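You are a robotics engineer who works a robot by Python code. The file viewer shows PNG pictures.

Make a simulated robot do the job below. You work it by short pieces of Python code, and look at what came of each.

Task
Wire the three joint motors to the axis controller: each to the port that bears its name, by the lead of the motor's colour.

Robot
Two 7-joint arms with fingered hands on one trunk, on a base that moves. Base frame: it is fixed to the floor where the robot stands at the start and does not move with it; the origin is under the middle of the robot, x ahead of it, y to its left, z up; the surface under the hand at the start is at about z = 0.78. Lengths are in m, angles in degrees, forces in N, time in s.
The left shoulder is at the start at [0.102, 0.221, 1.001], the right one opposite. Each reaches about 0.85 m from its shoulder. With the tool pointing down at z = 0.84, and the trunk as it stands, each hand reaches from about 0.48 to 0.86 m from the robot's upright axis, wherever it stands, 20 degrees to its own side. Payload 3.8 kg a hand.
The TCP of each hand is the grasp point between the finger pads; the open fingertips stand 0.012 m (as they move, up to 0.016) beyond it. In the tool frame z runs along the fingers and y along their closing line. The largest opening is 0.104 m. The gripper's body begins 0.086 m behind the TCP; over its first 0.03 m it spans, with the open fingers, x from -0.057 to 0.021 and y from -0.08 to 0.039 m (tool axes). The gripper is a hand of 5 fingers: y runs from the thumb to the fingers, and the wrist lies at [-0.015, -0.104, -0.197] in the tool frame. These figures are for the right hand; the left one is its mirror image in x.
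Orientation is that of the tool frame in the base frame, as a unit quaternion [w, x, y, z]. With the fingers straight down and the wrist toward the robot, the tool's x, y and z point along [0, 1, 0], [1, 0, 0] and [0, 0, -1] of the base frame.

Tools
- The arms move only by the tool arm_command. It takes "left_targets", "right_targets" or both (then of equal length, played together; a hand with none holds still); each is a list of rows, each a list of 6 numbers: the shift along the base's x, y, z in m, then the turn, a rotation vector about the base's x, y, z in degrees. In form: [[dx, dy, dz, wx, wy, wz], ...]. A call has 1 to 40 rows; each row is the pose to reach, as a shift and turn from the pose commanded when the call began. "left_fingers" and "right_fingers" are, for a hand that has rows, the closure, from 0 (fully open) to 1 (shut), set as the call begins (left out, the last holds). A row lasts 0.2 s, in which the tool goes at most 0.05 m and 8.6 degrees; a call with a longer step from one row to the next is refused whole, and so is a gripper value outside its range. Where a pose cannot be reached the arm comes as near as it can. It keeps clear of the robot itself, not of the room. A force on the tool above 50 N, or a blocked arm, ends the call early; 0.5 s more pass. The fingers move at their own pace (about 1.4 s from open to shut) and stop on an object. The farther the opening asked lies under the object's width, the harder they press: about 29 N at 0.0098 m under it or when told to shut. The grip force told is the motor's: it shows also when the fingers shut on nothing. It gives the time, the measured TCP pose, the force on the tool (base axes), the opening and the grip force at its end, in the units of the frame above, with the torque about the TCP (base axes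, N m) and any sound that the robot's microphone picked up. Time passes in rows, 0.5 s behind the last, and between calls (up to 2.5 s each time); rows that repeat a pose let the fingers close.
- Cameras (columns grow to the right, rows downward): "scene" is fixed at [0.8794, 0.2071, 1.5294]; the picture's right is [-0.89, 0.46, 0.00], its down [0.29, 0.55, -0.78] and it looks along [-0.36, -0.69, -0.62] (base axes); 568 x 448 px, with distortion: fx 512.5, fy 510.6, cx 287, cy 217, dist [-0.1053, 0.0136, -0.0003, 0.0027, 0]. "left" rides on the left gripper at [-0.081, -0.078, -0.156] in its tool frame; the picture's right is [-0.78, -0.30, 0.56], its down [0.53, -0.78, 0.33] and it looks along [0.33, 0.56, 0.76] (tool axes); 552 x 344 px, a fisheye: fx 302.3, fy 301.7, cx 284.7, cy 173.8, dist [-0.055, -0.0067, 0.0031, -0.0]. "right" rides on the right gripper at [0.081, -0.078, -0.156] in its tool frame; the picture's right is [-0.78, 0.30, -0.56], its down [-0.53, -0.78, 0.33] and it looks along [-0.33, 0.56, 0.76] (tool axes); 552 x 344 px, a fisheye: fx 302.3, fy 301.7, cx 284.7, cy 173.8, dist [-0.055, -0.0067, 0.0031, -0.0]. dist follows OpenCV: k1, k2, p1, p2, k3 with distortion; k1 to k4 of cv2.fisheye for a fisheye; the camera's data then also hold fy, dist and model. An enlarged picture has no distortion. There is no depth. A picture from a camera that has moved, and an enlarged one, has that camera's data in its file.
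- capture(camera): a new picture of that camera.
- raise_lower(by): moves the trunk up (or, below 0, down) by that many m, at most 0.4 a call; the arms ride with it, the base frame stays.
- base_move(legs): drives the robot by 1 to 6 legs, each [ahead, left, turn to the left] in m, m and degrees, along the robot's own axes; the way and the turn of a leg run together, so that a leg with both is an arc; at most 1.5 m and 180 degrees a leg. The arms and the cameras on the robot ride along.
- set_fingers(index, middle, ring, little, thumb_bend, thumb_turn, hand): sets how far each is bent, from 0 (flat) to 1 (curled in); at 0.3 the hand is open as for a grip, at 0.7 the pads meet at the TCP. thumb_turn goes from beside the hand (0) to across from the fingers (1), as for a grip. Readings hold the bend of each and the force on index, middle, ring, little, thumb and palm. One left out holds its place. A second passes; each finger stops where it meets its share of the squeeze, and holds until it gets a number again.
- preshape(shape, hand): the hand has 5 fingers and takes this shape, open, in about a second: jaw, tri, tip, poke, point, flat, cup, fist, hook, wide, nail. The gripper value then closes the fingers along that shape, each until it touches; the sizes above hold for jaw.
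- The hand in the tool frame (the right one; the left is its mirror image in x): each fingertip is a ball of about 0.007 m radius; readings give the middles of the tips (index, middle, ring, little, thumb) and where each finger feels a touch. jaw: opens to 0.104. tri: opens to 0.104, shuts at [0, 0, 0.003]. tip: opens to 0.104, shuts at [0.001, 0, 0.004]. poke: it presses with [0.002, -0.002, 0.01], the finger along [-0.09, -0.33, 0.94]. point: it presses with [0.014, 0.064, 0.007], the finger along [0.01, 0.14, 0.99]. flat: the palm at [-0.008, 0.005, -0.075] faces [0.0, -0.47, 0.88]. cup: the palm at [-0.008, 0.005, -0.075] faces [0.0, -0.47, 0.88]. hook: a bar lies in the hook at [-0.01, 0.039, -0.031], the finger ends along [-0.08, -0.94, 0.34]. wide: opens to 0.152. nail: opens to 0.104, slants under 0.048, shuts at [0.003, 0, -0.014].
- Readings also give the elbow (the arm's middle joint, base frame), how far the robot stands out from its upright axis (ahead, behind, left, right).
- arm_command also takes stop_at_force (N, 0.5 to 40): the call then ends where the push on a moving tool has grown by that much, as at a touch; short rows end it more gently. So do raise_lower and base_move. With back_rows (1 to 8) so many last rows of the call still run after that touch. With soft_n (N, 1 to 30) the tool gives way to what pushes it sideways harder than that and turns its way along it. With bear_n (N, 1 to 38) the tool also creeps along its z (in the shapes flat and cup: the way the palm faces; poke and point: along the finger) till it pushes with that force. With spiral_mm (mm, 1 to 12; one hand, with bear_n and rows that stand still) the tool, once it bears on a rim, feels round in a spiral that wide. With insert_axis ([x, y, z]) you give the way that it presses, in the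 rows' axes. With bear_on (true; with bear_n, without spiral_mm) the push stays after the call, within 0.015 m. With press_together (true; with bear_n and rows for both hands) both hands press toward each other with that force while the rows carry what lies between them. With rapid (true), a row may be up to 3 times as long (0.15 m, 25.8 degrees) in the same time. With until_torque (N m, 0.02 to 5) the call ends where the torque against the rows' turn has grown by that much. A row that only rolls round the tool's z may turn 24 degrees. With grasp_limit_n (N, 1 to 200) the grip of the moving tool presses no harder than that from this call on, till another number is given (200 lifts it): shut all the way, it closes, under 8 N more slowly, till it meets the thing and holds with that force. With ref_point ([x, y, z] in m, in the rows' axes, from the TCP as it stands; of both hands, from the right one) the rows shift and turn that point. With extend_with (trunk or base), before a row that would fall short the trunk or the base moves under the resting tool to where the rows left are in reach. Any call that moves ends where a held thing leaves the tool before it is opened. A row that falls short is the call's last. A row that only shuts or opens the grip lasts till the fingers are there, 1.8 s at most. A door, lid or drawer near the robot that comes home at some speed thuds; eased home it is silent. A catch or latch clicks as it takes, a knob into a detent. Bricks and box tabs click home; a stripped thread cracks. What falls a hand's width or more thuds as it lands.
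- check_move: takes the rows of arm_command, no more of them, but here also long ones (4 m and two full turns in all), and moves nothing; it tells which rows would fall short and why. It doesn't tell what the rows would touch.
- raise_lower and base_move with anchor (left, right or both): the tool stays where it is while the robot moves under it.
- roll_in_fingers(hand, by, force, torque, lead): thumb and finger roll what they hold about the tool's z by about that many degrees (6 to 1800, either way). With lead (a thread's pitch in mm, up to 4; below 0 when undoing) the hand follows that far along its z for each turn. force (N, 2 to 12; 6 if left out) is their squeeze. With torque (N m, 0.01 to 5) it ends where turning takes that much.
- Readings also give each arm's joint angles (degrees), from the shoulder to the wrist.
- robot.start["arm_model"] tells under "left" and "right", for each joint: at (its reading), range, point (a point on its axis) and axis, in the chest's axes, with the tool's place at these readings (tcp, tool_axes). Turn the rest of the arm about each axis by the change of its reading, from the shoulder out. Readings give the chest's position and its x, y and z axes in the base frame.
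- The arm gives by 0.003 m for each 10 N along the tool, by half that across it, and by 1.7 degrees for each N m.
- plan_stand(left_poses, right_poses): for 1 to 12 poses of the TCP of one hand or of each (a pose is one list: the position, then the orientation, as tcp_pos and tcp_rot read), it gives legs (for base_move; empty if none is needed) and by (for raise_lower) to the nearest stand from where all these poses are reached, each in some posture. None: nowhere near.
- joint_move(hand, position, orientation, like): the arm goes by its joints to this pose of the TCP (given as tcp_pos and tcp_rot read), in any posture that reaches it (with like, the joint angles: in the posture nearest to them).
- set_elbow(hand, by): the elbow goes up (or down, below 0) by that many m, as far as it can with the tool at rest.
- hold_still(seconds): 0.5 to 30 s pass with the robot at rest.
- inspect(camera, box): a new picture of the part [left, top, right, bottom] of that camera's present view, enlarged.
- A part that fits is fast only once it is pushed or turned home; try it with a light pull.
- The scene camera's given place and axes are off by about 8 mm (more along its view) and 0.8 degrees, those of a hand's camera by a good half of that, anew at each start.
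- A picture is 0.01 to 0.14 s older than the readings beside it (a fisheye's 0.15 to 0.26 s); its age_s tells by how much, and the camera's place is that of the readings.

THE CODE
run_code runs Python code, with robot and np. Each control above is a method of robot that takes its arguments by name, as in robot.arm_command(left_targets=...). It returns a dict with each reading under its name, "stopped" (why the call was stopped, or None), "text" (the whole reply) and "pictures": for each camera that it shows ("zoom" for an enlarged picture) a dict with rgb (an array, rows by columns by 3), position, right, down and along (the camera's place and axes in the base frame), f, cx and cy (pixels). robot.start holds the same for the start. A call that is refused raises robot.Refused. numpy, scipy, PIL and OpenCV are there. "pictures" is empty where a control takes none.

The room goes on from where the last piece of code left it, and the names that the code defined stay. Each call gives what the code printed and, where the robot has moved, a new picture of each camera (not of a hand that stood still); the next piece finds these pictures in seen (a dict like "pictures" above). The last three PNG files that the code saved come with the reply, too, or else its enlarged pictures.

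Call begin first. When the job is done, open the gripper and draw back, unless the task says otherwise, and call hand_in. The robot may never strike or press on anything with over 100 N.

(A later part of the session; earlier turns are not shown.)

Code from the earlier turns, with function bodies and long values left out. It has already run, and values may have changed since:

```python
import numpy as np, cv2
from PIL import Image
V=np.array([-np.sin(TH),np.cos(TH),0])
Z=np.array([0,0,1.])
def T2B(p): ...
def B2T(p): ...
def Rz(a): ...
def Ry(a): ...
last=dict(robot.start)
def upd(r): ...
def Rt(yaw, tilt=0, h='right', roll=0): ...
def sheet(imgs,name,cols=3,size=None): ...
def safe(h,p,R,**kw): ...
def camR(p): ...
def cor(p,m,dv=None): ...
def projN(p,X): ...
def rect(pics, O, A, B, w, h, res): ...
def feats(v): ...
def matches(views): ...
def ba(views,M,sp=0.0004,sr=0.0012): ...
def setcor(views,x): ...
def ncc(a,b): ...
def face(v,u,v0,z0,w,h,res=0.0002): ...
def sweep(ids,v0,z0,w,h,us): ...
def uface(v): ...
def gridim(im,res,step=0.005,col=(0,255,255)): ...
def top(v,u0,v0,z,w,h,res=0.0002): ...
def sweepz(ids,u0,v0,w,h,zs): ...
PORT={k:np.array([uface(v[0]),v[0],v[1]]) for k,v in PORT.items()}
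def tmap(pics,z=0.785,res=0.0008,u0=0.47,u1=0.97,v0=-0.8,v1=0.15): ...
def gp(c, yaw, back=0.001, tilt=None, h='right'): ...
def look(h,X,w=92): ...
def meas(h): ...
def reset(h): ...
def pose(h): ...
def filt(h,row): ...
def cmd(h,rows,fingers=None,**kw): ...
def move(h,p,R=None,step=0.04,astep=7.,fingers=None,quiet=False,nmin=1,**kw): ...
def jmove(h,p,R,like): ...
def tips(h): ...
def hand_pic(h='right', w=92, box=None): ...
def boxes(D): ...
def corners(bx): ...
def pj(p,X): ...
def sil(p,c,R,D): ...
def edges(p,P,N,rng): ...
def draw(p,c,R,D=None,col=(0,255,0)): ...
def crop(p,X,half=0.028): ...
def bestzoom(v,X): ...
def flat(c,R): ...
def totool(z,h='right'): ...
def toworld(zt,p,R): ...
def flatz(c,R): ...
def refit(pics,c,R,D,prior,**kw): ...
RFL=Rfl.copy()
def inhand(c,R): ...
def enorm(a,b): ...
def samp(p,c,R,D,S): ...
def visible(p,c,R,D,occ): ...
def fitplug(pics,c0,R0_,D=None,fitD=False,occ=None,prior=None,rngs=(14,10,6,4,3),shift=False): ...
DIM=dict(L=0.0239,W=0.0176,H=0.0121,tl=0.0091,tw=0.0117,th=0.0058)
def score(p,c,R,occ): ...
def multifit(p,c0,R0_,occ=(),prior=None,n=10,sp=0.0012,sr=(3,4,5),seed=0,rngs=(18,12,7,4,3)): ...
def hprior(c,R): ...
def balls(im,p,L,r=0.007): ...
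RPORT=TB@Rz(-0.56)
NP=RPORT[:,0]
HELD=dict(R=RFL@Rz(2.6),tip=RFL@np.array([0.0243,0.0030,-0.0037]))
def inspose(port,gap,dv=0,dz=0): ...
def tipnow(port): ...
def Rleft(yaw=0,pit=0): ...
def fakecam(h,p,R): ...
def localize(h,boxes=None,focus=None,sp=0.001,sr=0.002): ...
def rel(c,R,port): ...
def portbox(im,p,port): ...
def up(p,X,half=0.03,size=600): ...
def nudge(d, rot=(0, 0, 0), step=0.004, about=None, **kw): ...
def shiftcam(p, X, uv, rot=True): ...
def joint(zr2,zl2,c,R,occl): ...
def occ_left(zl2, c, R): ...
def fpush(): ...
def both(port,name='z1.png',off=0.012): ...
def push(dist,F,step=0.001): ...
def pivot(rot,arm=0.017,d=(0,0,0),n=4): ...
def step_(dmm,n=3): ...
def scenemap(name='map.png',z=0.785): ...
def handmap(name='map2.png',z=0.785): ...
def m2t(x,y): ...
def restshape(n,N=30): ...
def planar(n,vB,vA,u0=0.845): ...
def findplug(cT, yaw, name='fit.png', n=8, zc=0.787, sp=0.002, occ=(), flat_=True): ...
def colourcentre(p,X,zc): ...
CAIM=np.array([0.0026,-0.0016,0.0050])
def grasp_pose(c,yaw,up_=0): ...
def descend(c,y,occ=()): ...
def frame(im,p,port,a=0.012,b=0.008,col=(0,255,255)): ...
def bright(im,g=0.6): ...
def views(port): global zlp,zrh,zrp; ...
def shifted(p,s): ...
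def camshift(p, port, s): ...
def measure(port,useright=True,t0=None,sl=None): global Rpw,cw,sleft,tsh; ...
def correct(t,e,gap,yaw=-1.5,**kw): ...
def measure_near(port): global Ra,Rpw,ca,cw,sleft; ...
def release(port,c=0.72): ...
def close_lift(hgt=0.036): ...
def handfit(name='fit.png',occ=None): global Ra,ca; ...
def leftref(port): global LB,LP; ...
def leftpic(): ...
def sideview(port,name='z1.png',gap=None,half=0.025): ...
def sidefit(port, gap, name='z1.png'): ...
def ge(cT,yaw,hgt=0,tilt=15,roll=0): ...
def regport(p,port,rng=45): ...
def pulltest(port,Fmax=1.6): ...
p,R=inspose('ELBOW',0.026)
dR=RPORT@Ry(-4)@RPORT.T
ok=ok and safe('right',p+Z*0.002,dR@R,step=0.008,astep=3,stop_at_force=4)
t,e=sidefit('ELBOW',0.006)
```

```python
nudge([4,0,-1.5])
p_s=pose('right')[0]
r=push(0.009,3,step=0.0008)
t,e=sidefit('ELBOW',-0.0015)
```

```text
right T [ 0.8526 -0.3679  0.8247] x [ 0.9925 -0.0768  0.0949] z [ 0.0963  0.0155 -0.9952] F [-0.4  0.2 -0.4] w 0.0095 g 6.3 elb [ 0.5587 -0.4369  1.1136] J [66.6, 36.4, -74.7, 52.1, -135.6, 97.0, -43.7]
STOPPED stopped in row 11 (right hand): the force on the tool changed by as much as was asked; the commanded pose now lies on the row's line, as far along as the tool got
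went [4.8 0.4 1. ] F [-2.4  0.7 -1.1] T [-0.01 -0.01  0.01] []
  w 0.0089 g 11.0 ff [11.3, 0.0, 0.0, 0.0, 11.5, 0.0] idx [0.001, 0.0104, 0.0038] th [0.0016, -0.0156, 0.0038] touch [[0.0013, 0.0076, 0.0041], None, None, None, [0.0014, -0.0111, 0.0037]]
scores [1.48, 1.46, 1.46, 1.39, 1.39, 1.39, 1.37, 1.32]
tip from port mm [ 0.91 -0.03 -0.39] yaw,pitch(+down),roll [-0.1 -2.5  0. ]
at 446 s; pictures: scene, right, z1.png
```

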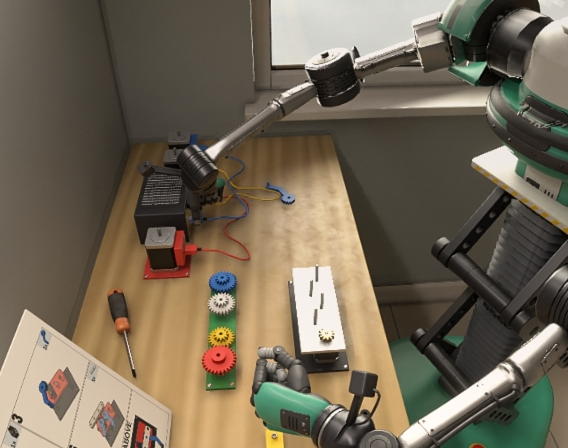

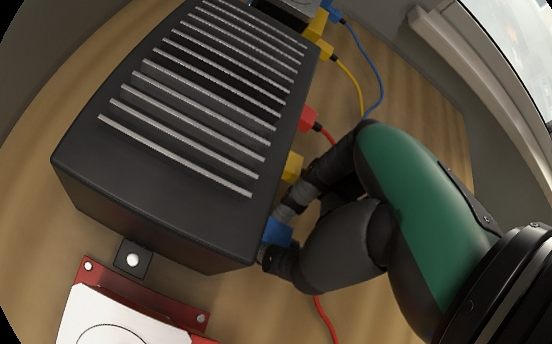

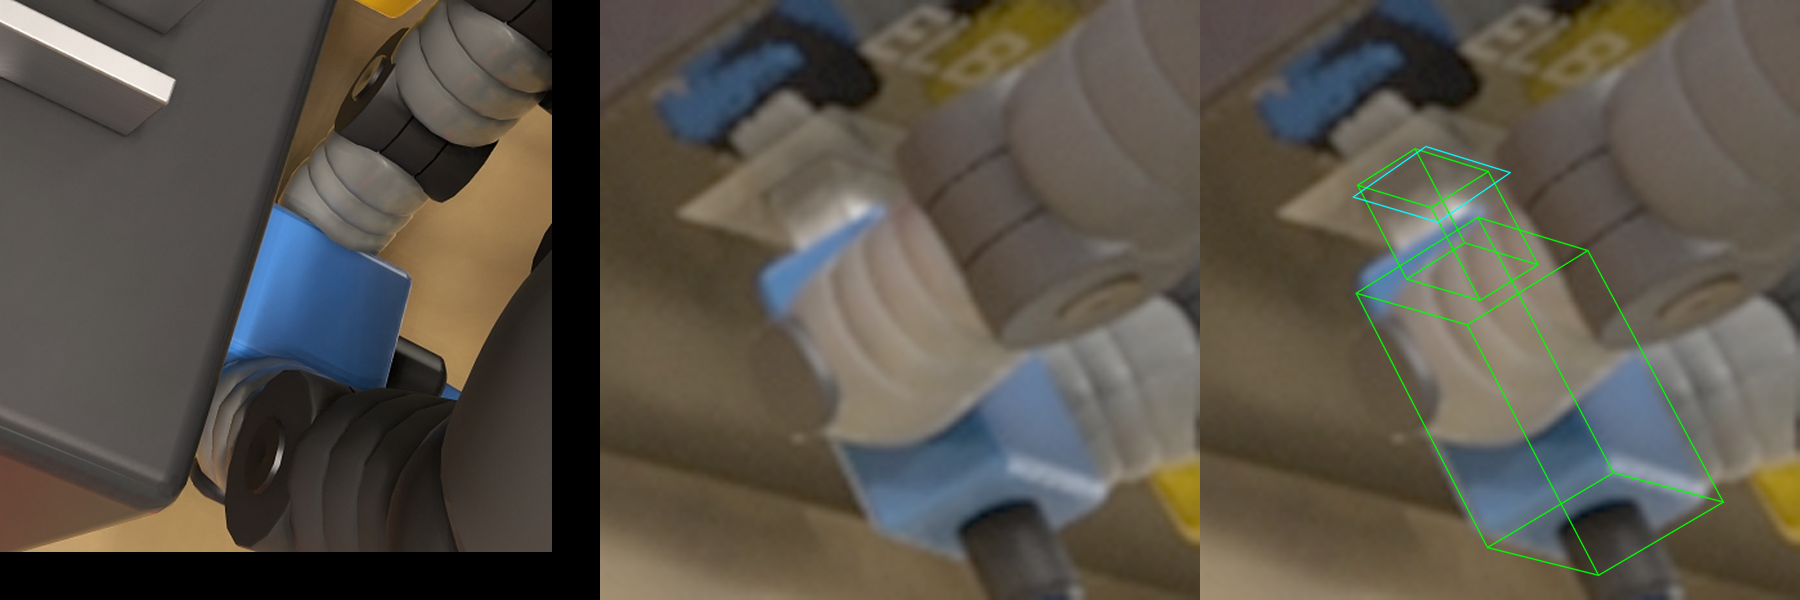

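```python
cmd('right',[[0,0,0.001,0,0,0],[0,0,0.002,0,0,0],[0,0,0.002,0,0,0],[0,0,0.002,0,0,0]],fingers=1.0,grasp_limit_n=17);tips('right');print(fpush())
zt=sideview('ELBOW','z0.png',gap=0.007)
r=push(0.012,9)
zt=sideview('ELBOW','z1.png',gap=0.003)
```

```text
w 0.0086 g 11.0 ff [16.4, 0.0, 0.0, 0.0, 15.1, 0.1] idx [0.0021, 0.0109, 0.0041] th [0.0016, -0.0156, 0.0038] touch [[0.0008, 0.0072, 0.0042], None, None, None, [0.0013, -0.011, 0.0042]]
[-4.  -1.3 -0.6]
STOPPED stopped in row 9 (right hand): the force on the tool changed by as much as was asked; the commanded pose now lies on the row's line, as far along as the tool got
went [8.7 0.  3.2] F [-7.  -0.3  0.2] T [-0.    0.01  0.03] []
  w 0.0085 g 17.2 ff [16.6, 0.0, 0.0, 0.0, 15.9, 0.1] idx [0.0013, 0.0116, 0.004] th [-0.001, -0.0158, 0.0032] touch [[0.0003, 0.0077, 0.0045], None, None, None, [-0.0001, -0.0111, 0.0032]]
at 450 s; pictures: scene, right, z0.png, z1.png
```

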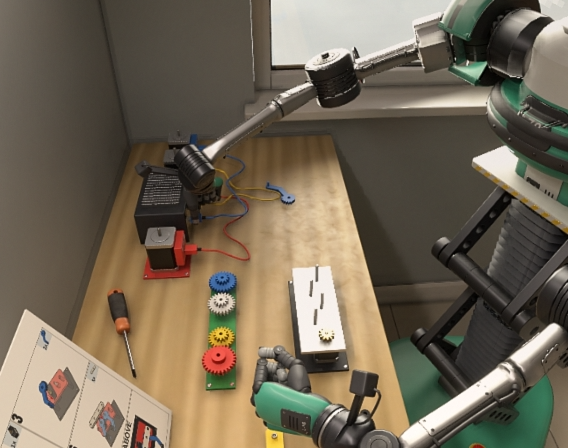

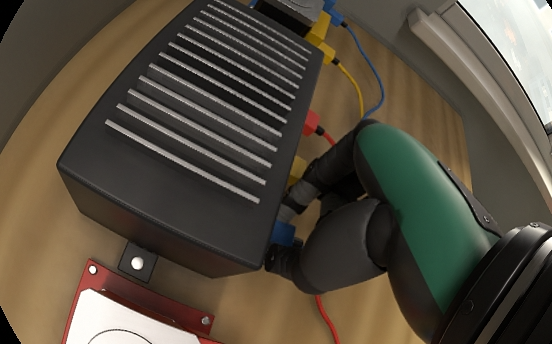

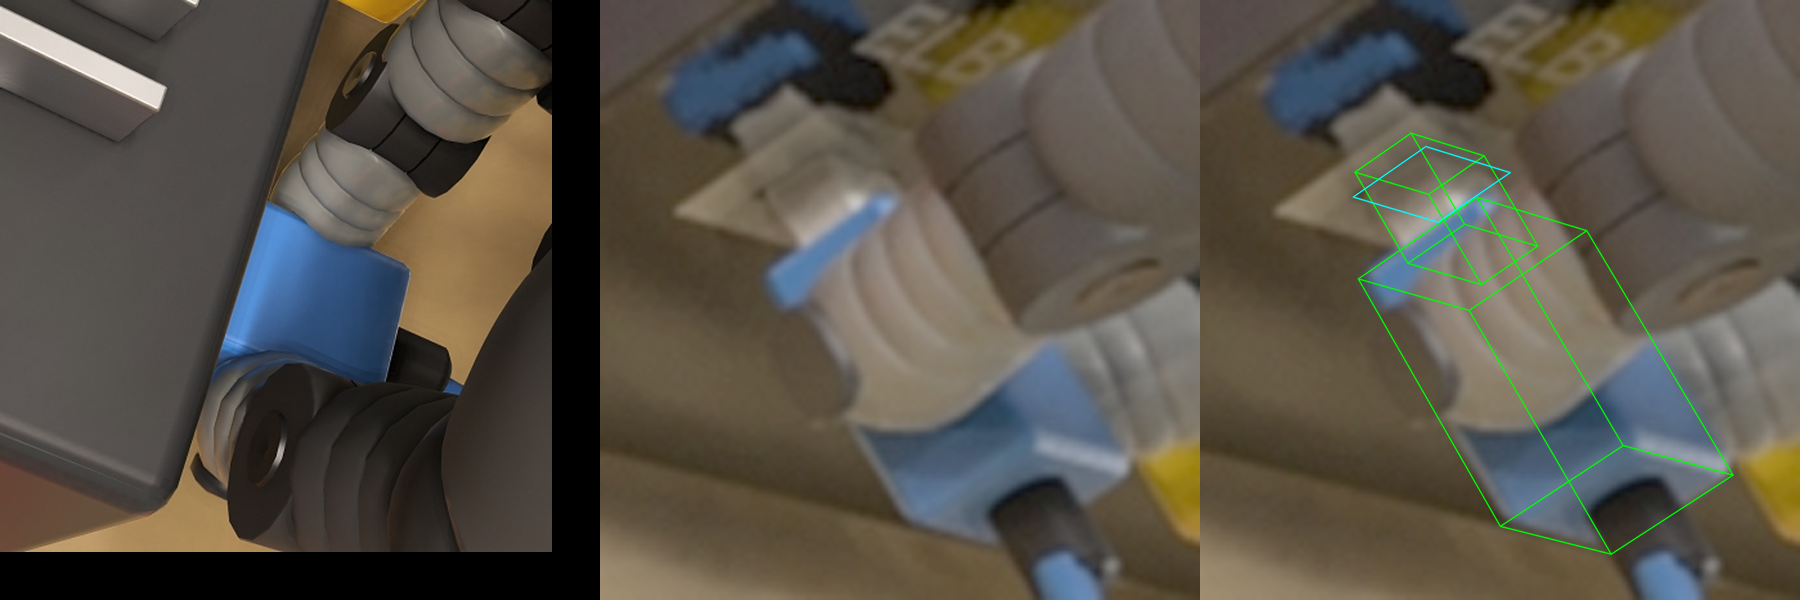

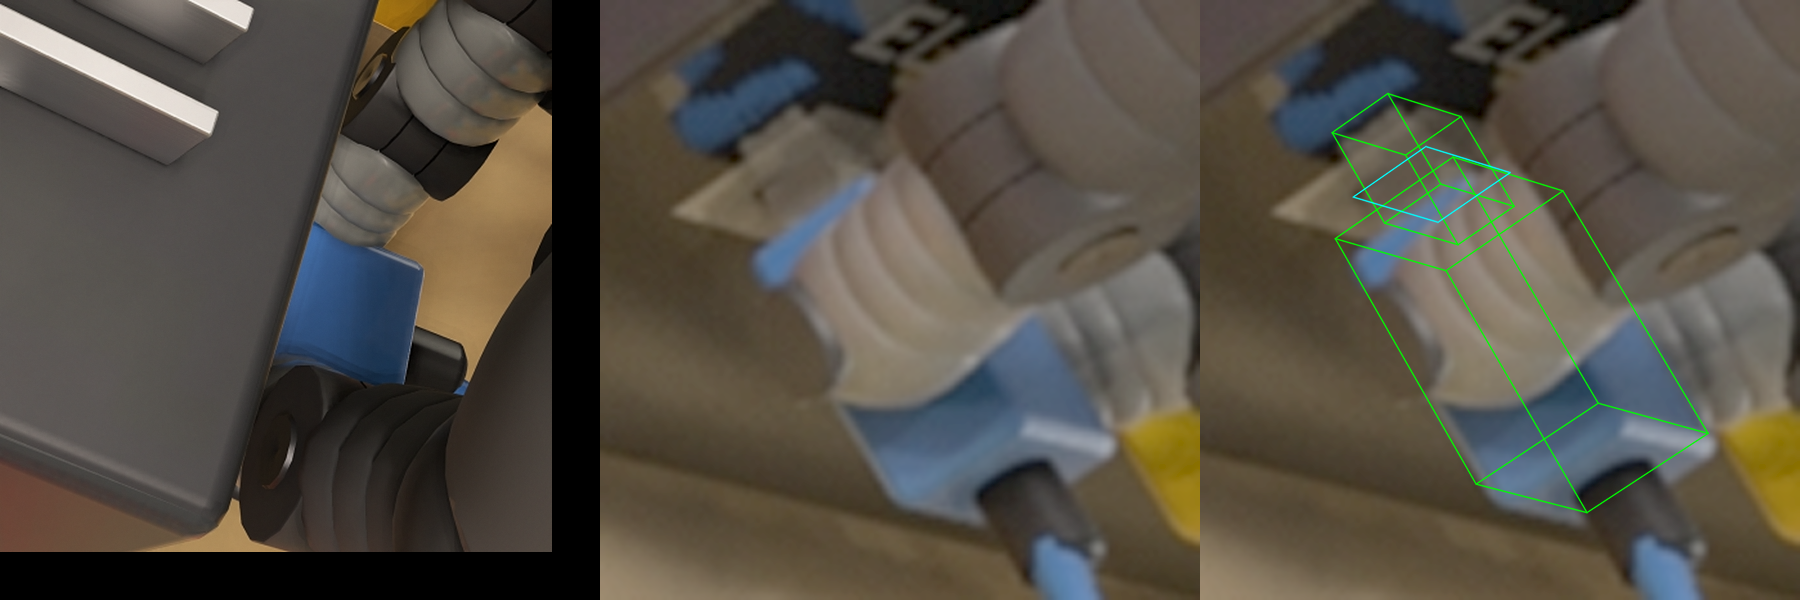

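```python
r=push(0.011,8,step=0.0008); sideview('ELBOW','z0.png',gap=0.0)
```

```text
STOPPED stopped in row 9 (right hand): the force on the tool changed by as much as was asked; the commanded pose now lies on the row's line, as far along as the tool got
went [10.9  0.7  1.8] F [-6.1  1.  -0.2] T [ 0.02 -0.01  0.08] []
  w 0.0085 g 17.5 ff [15.9, 0.0, 0.0, 0.1, 16.4, 0.1] idx [0.0013, 0.0116, 0.004] th [0.0023, -0.0161, 0.0041] touch [[0.001, 0.0072, 0.004], None, None, None, [0.0024, -0.0114, 0.0037]]
at 453 s; pictures: scene, z0.png
```

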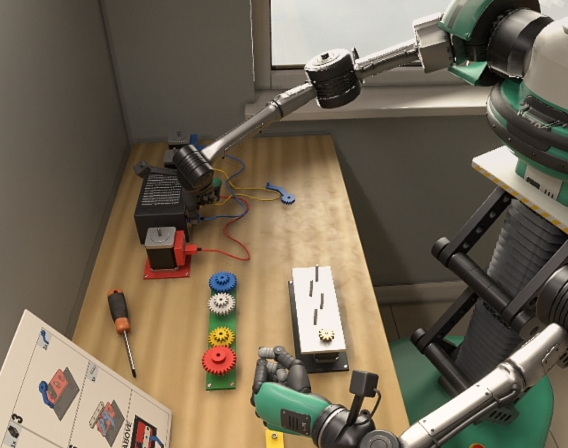

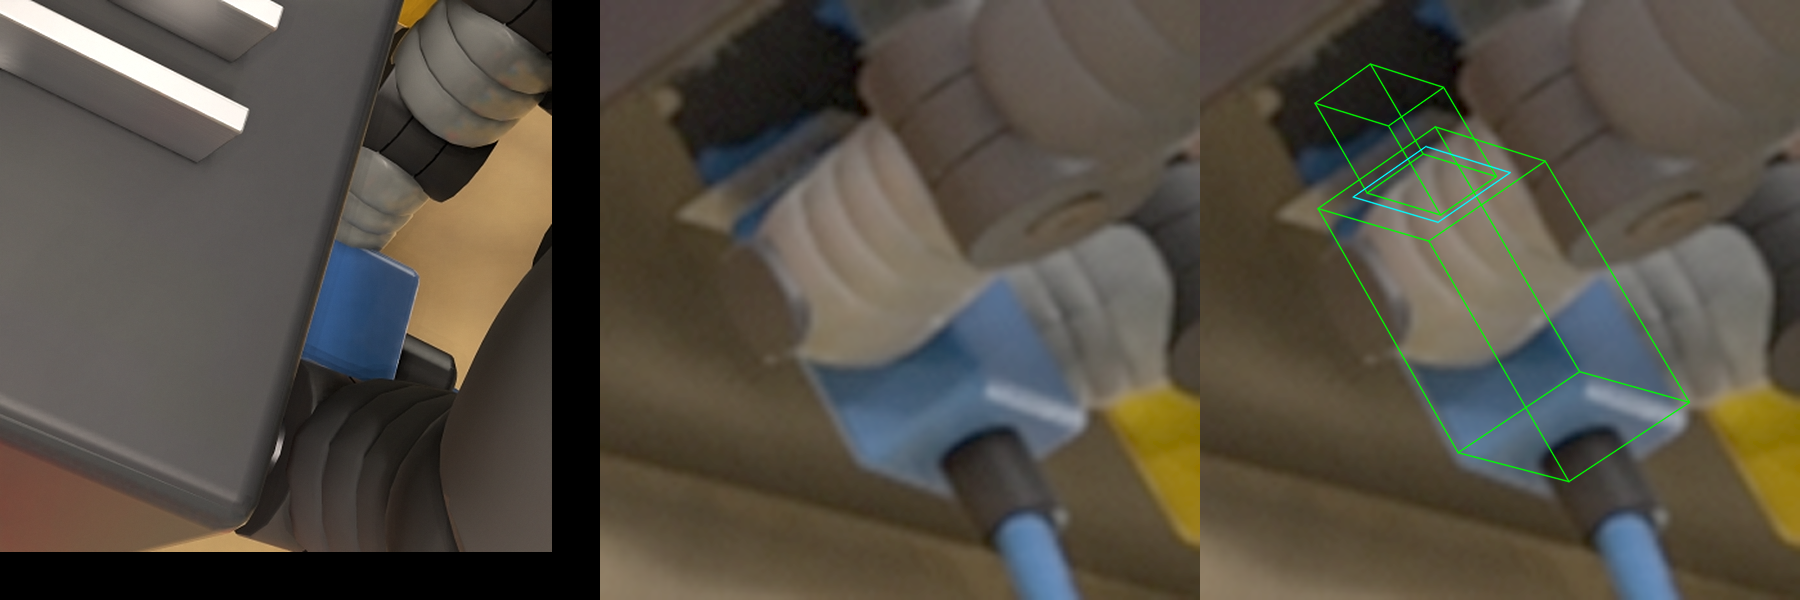

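```python
r=push(0.006,7,step=0.0005); sideview('ELBOW','z0.png',gap=0.0)
```

```text
STOPPED stopped in row 12 (right hand): the force on the tool changed by as much as was asked; the commanded pose now lies on the row's line, as far along as the tool got
went [12.4  0.1  2.6] F [-7.2 -0.8 -0.3] T [0.02 0.01 0.04] []
  w 0.0084 g 17.2 ff [17.0, 0.0, 0.1, 0.1, 16.7, 0.0] idx [0.0013, 0.0116, 0.004] th [0.0019, -0.0158, 0.0036] touch [[0.0013, 0.0074, 0.0035], None, None, None, [0.0015, -0.0111, 0.0038]]
at 456 s; pictures: scene, z0.png
```

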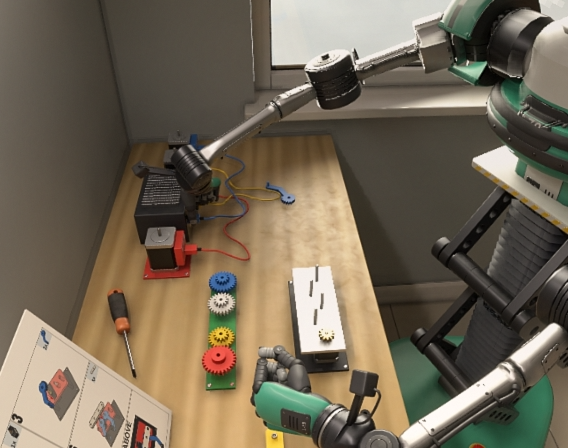

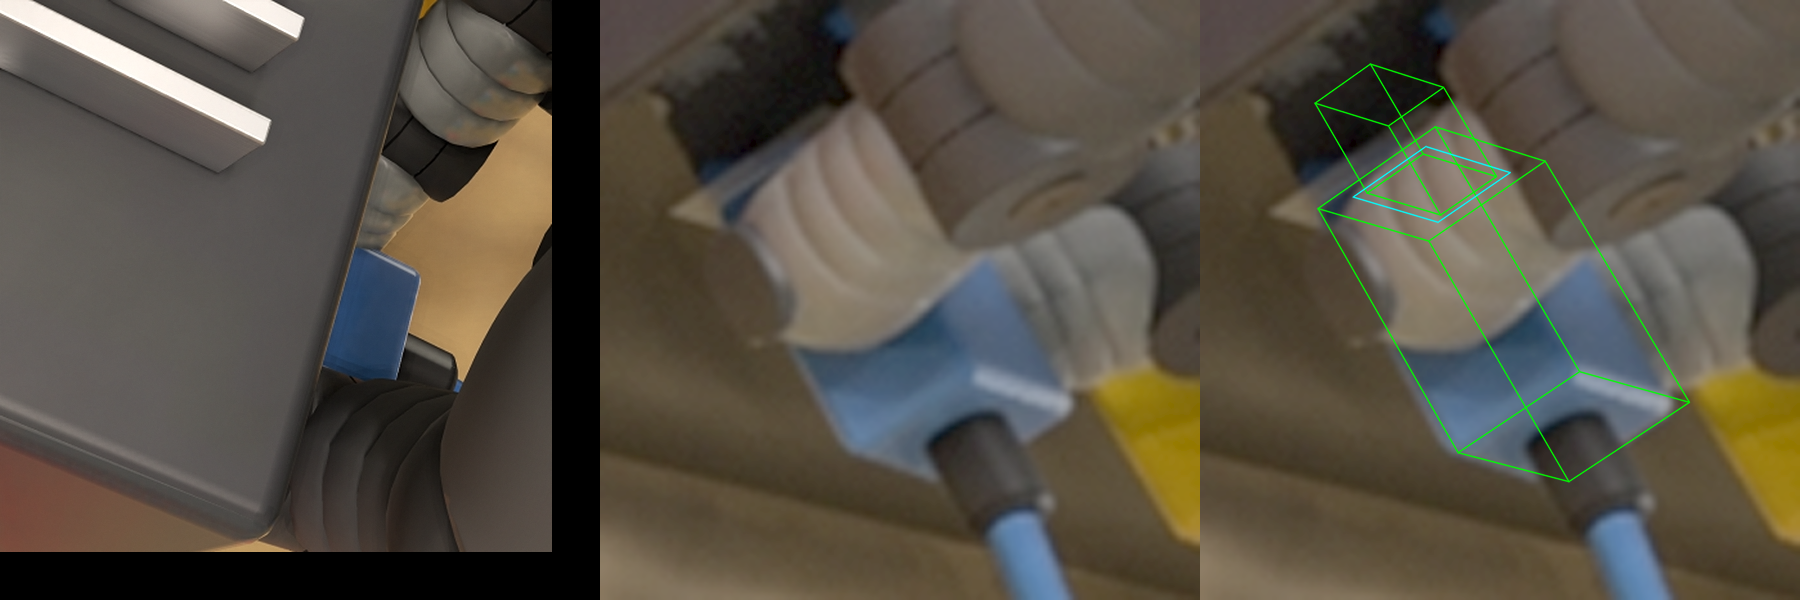

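```python
r=push(0.006,7,step=0.0005); sideview('ELBOW','z0.png',gap=0.0)
import inspect as _i
```

```text
STOPPED stopped in row 11 (right hand): the force on the tool changed by as much as was asked; the commanded pose now lies on the row's line, as far along as the tool got
went [12.8 -0.1  2.7] F [-7.7 -0.2  0. ] T [0.   0.04 0.06] []
  w 0.0084 g 16.8 ff [16.9, 0.1, 0.1, 0.0, 16.6, 0.0] idx [0.0013, 0.0116, 0.004] th [0.0019, -0.0158, 0.0036] touch [[0.0004, 0.0068, 0.004], None, None, None, [0.0016, -0.0113, 0.0041]]
at 458 s; pictures: scene, z0.png
```

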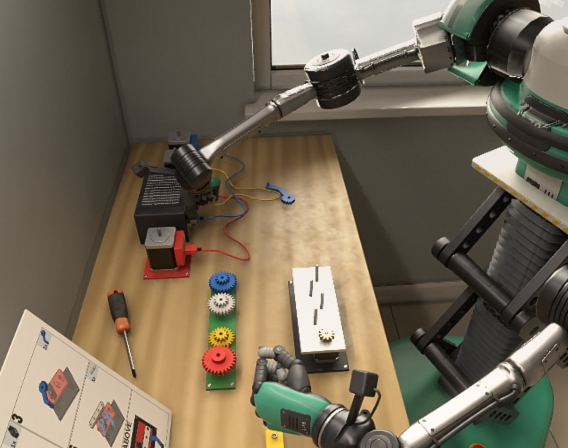

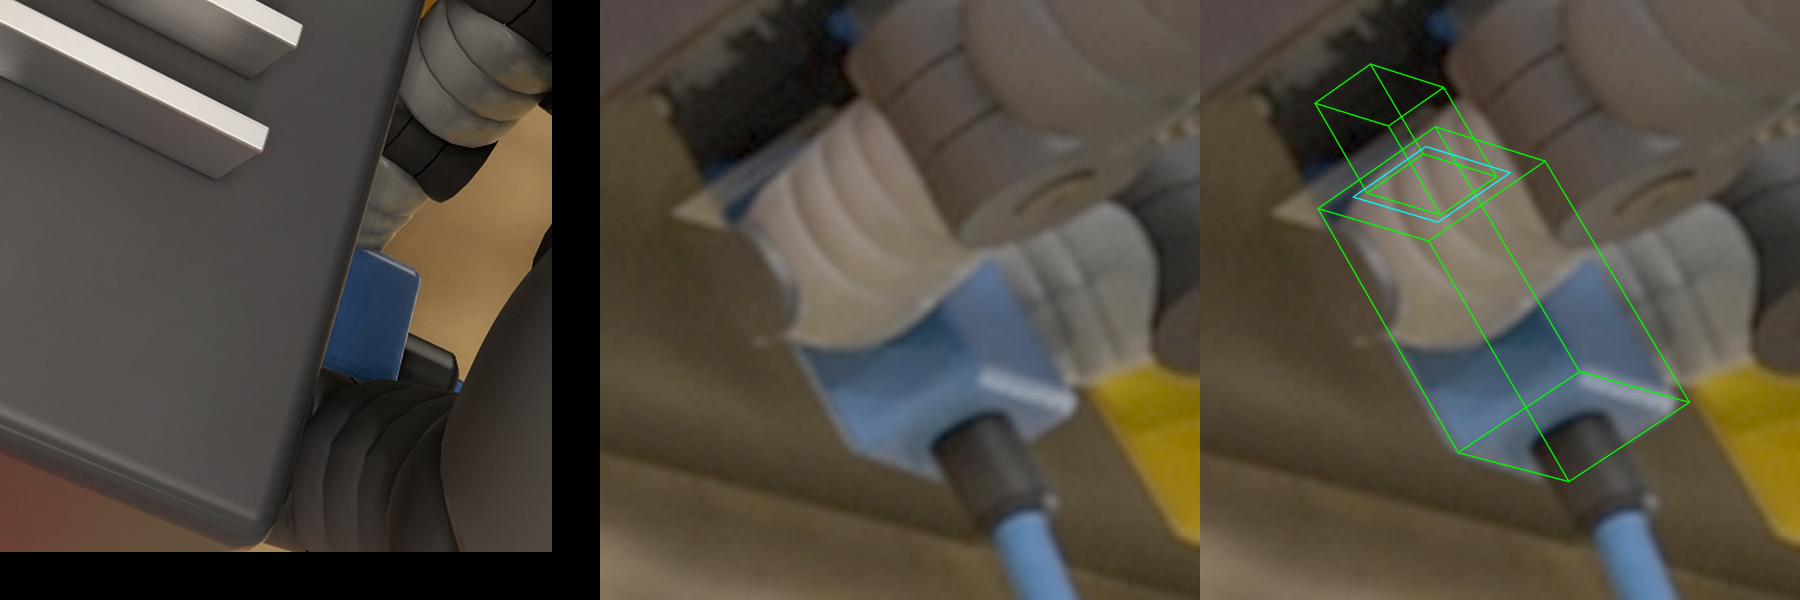

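```python
pulltest('ELBOW')
```

```text
went [12.4 -0.2  2.8] F [-5.2  0.7 -1.7]
went [11.9 -0.2  2.8] F [-3.6 -0.6 -1.6]
went [12.9  0.6  2.7] F [ 0.3  0.7 -2.3]
went [12.7  0.3  2.7] F [ 0.9  2.2 -2.2]
went [12.5  0.5  2.6] F [ 1.6  2.5 -1.6]
went [12.7  0.9  2.9] F [ 3.7  0.9 -1.8]
went [13.  -0.6  1.4] F [ 1.3  1.9 -1.5]
at 465 s; pictures: scene, z0.png
```

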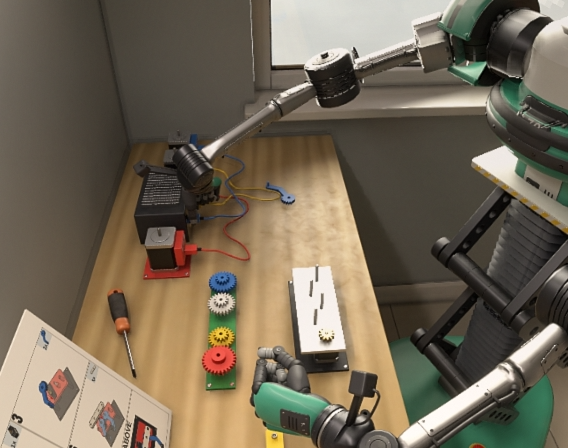

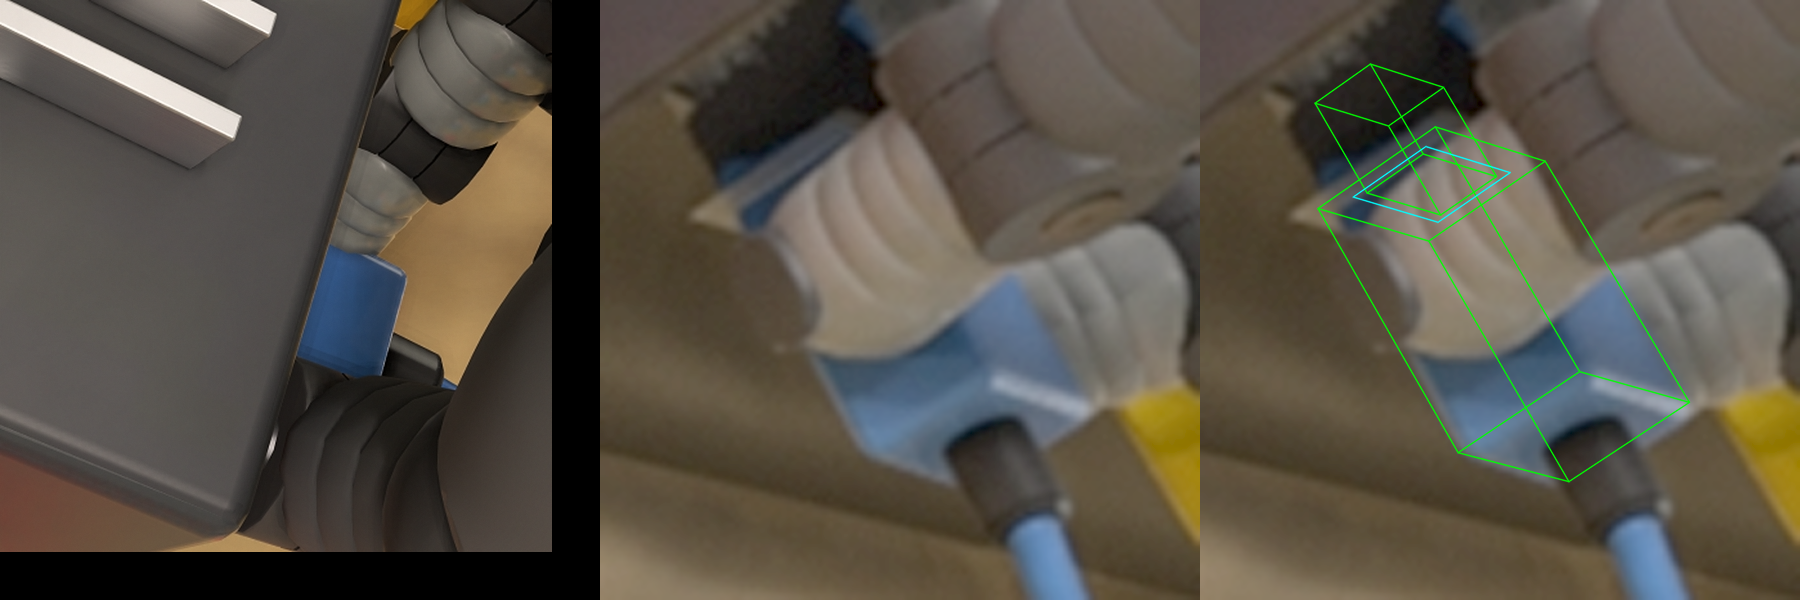

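```python
r=push(0.008,9,step=0.0008)
for k in range(6):
    if fpush()[0]<-3: step_([-1.6,0,0],4)
release('ELBOW',0.74)
```

```text
STOPPED stopped in row 9 (right hand): the force on the tool changed by as much as was asked; the commanded pose now lies on the row's line, as far along as the tool got
went [15.5 -0.5  2.1] F [-4.1  1.9 -0.4] T [0.   0.02 0.01] []
  w 0.0082 g 17.2 ff [16.8, 0.0, 0.0, 0.0, 17.9, 0.1] idx [0.0013, 0.0116, 0.004] th [-0.0006, -0.0165, 0.0045] touch [[0.0002, 0.0064, 0.004], None, None, None, [0.0, -0.012, 0.0038]]
went [15.1 -0.5  2.2] F [-2.2  2.  -1.1]
  w 0.0279 g 0.1 ff [0.0, 0.0, 0.0, 0.0, 0.0, 0.1] idx [0.0001, 0.0212, 0.0037] th [-0.0003, -0.0221, 0.0036] touch [[-0.0003, 0.0065, 0.0048], None, None, None, [0.0012, -0.011, 0.0039]]
[-0.8 -0.1 -0.1]
right T [ 0.8632 -0.3687  0.8495] x [ 0.9928 -0.075   0.0929] z [ 0.0944  0.0162 -0.9954] F [ 0.2 -0.2 -0.1] w 0.0279 g 0.0 elb [ 0.5649 -0.4344  1.1263] J [69.5, 36.2, -75.2, 50.8, -134.9, 98.5, -46.0]
right T [ 0.8225 -0.3689  0.91  ] x [ 0.9928 -0.075   0.0937] z [ 0.0952  0.0161 -0.9953] F [ 0.  -0.1  0.6] w 0.0279 g 0.1 elb [ 0.5541 -0.4896  1.1421] J [70.5, 47.4, -72.9, 73.8, -131.4, 110.1, -39.8]
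at 473 s; pictures: scene, right, z1.png
```

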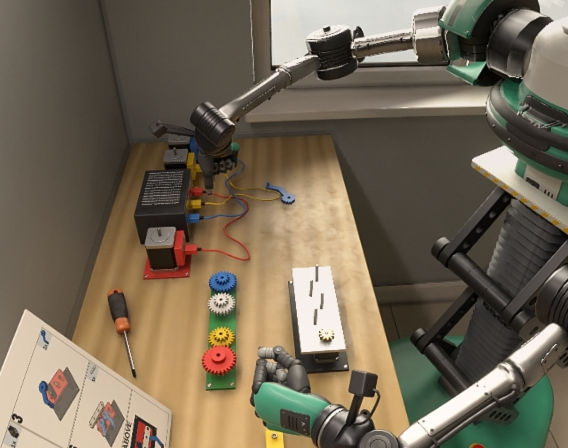

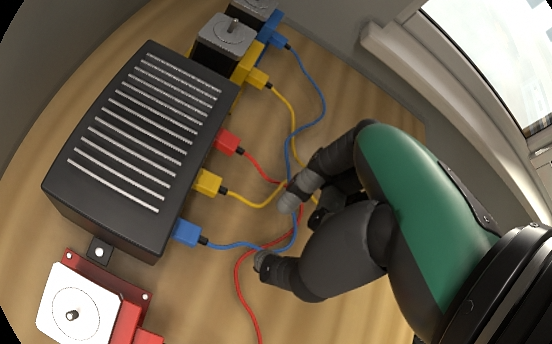

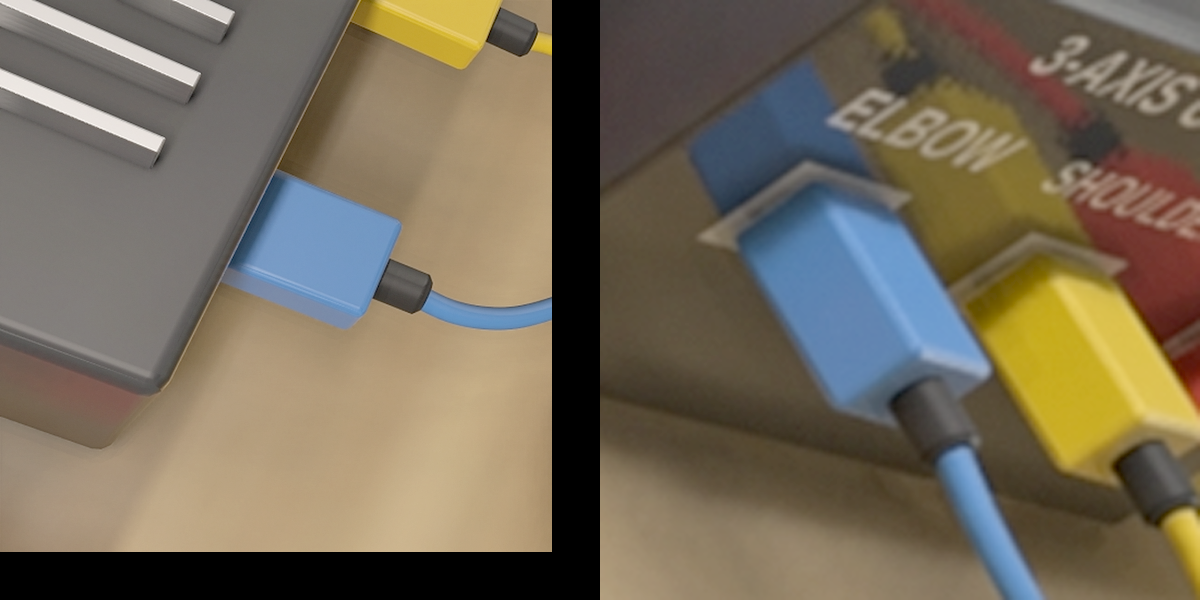

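```python
print(B2T(seen['right']['position']))
p,R=pose('right')
safe('right',p-NP*0.045+[0,0,0.0]-V*0.02,R)
upd(robot.hold_still(seconds=0.5))
ims=[]
for k in ('ELBOW','SHOULDER','BASE'):
    X=T2B(PORT[k]);_,zr=look('right',X-NP*0.012,92);ims.append(bright(zr['rgb']))
print(B2T(zr['position']))
sheet(ims,'z1.png',cols=3)
```

```text
[ 0.8931 -0.2998  1.0736]
right T [ 0.7774 -0.3884  0.9093] x [ 0.9927 -0.075   0.0942] z [ 0.0957  0.0161 -0.9953] F [-0.2  1.1 -0.1] w 0.0279 g 0.1 elb [ 0.5372 -0.5346  1.1522] J [68.9, 56.8, -75.1, 88.6, -126.9, 111.0, -33.0]
[ 0.8474 -0.3207  1.0714]
at 475 s; pictures: scene, right, z1.png
```

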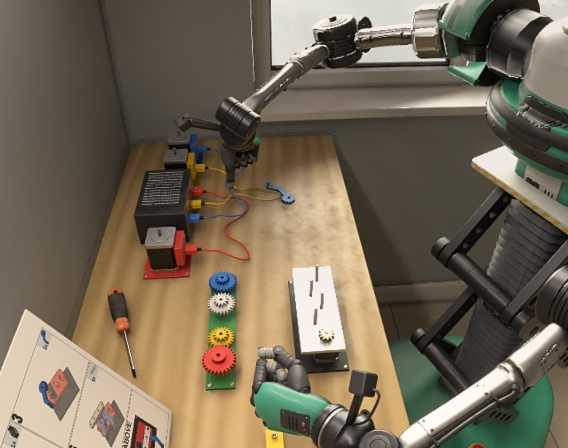

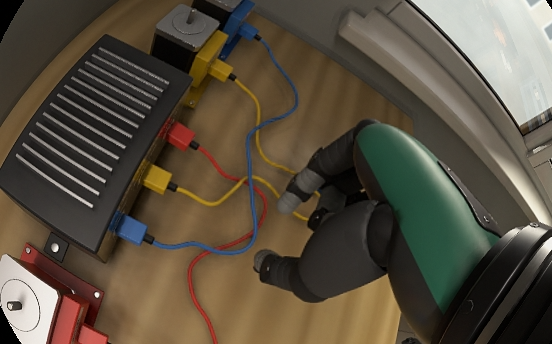

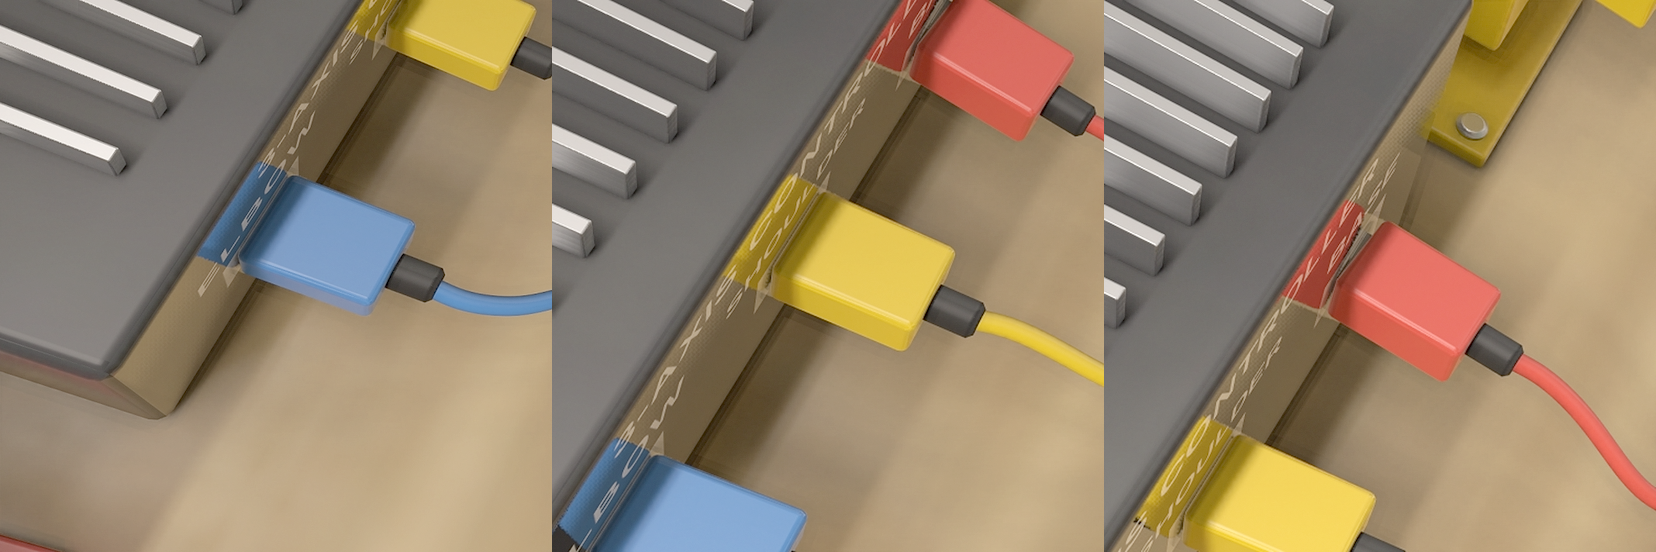

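```python
p,R=pose('right')
ok=safe('right',T2B(np.array([0.795,-0.535,0.895])),R)
upd(robot.hold_still(seconds=0.5))
ims=[]
for k in ('SHOULDER','BASE','yellow','blue'):
    X=T2B(PORT[k]);_,zr=look('right',X-NP*0.012,70);ims.append(bright(zr['rgb']))
print(B2T(zr['position']))
sheet(ims,'z1.png',cols=2)
```

```text
right T [ 0.7941 -0.5345  0.8951] x [ 0.9929 -0.074   0.0934] z [ 0.0949  0.0171 -0.9953] F [ 0.6  0.1 -0.2] w 0.0279 g 0.1 elb [ 0.4948 -0.5976  1.1723] J [65.0, 72.4, -75.0, 85.6, -127.4, 97.1, -46.2]
[ 0.8639 -0.4668  1.0583]
at 477 s; pictures: scene, right, z1.png
```

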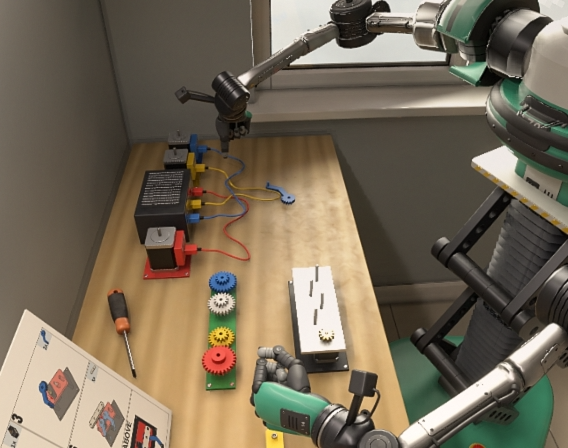

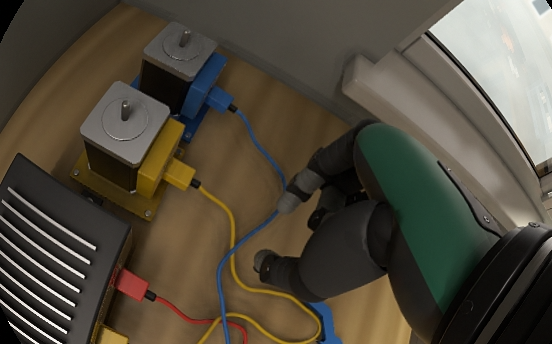

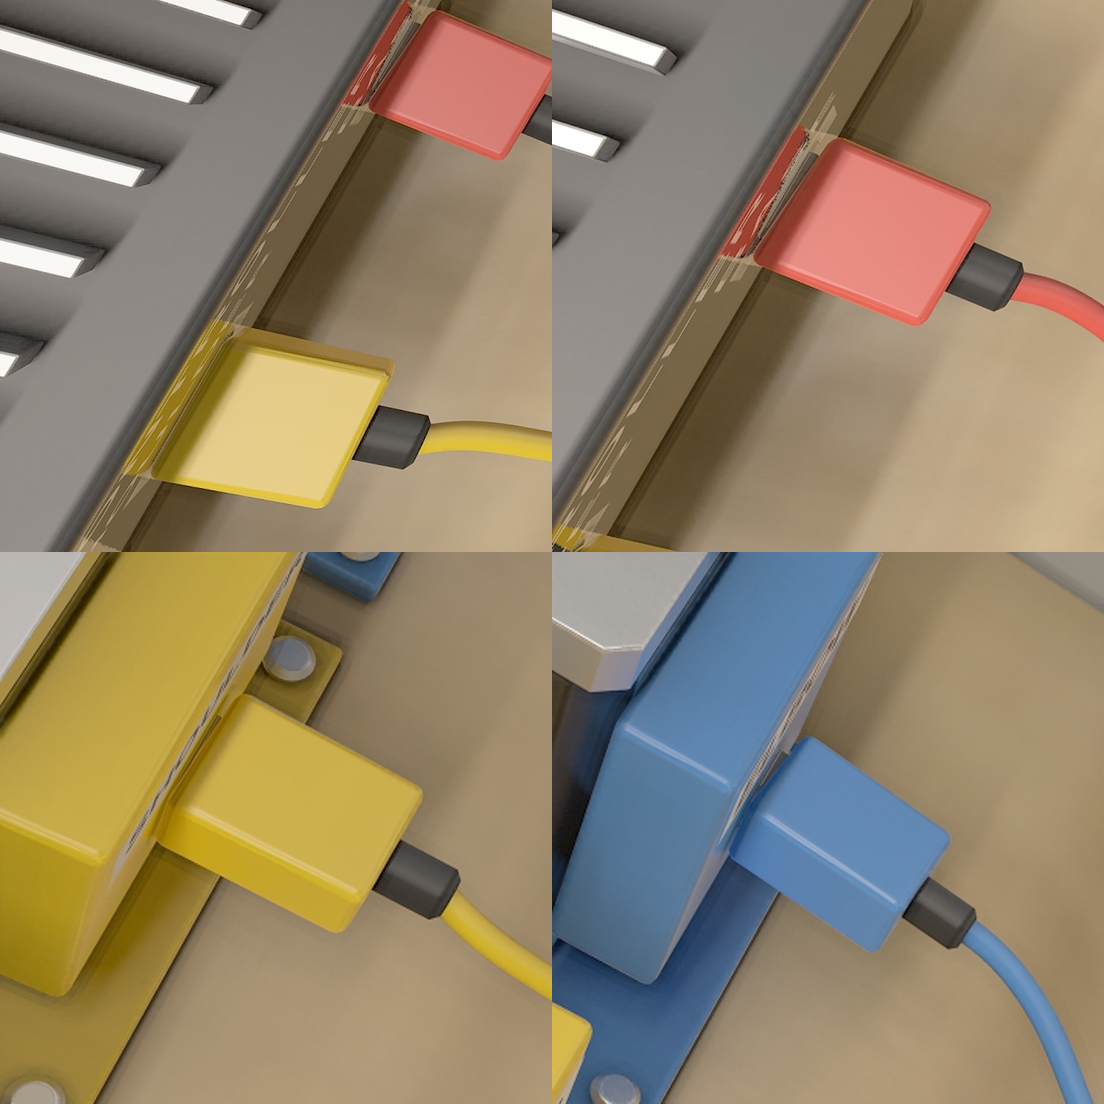

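```python
from PIL import ImageDraw
def rect(pic,port,ppm=12):
    X0=T2B(PORT[port])+np.array([0,0,DIM['H']/2])
    a=np.arange(-40*ppm,10*ppm)[::-1]/ppm*1e-3;b=np.arange(-22*ppm,22*ppm)[::-1]/ppm*1e-3
    P=X0+a[:,None,None]*RPORT[:,0]+b[None,:,None]*RPORT[:,1]-pic['position']
    x=P@pic['right'];y=P@pic['down'];z=P@pic['along']
    im=cv2.remap(np.ascontiguousarray(bright(pic['rgb'])),(pic['f']*x/z+pic['cx']).astype('f4'),(pic['f']*y/z+pic['cy']).astype('f4'),cv2.INTER_CUBIC)
    I=Image.fromarray(im);d=ImageDraw.Draw(I)
    for k in (0,DIM['L']*1000): d.line([(0,(10+k)*ppm),(60,(10+k)*ppm)],fill=(0,255,0));d.line([(44*ppm-60,(10+k)*ppm),(44*ppm,(10+k)*ppm)],fill=(0,255,0))
    d.text((5,5),port,fill=(255,255,255))
    return np.array(I)
def rects(ports,name='z1.png',w=80):
    ims=[]
    for k in ports:
        X=T2B(PORT[k]);_,zr=look('right',X-NP*0.012,w);ims.append(rect(zr,k))
    Image.fromarray(np.hstack(ims)).save(name)
rects(['SHOULDER','BASE','yellow','blue'])
```

```text
at 477 s; pictures: none, as the robot has not moved
```

View z1.png

```text
The path z1.png is not an absolute path, it should start with `/`. Maybe you meant /z1.png?
```

```python
import os;print(os.getcwd());rects(['SHOULDER','BASE','yellow','blue'],'rect1.png')
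```

```text
/workdir/runs/start0
at 477 s; pictures: none, as the robot has not moved
```

View /workdir/runs/start0/rect1.png

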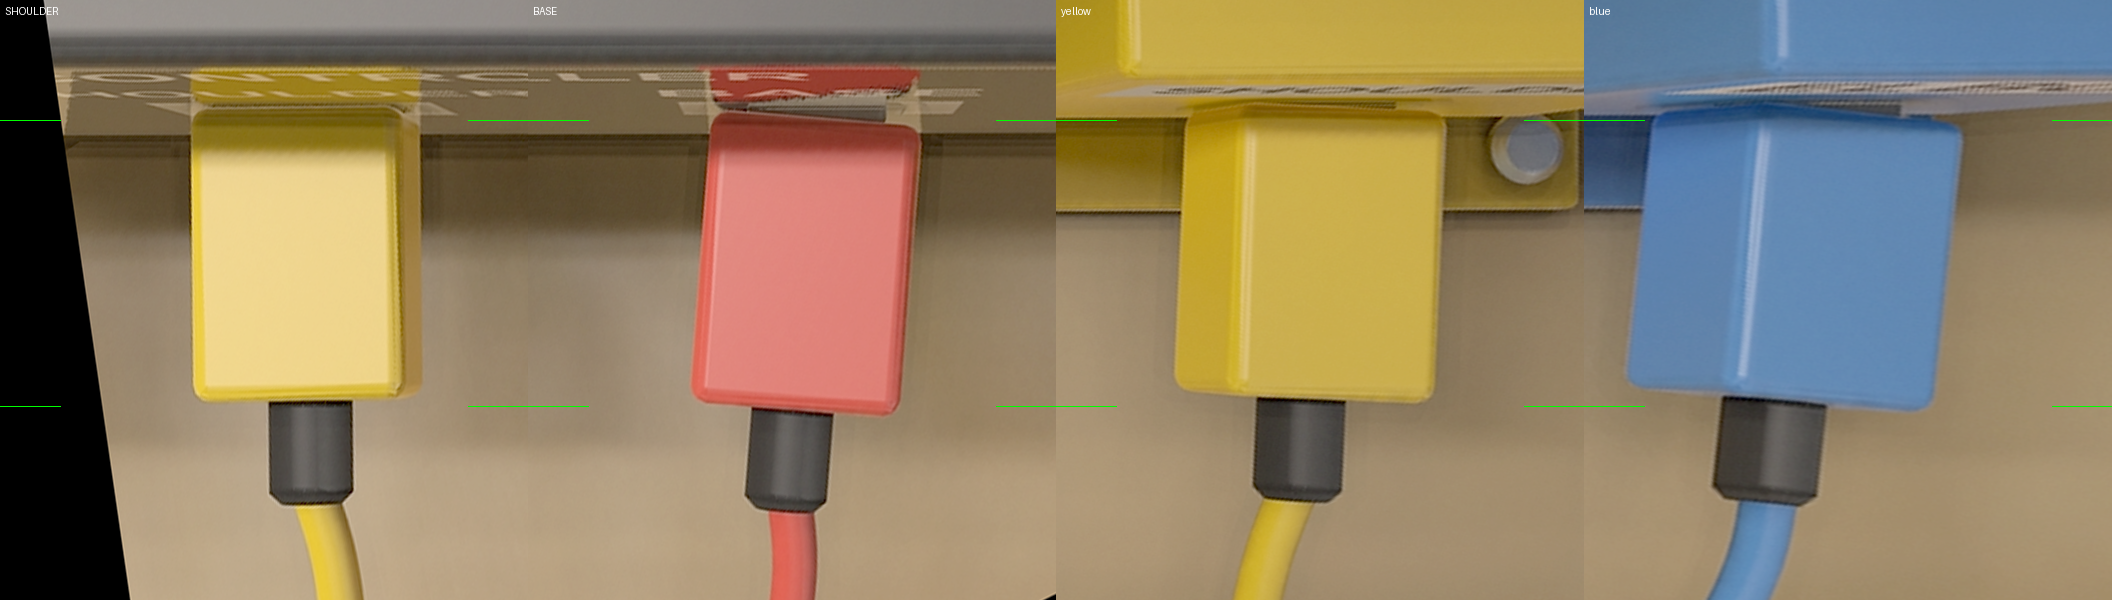

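```python
ps=scenemap('map9.png');v=handmap('map10.png');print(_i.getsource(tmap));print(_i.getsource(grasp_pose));print(CAIM,RFL,HELD)
```

```text
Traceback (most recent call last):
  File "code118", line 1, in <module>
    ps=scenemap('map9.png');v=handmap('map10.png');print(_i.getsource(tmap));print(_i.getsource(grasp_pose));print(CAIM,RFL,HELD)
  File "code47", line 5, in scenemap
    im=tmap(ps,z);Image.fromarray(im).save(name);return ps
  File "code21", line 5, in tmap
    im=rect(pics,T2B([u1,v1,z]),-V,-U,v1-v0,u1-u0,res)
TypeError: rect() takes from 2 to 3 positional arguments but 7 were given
at 477 s; pictures: 998_zoom.png, 999_zoom.png, 1000_zoom.png
```

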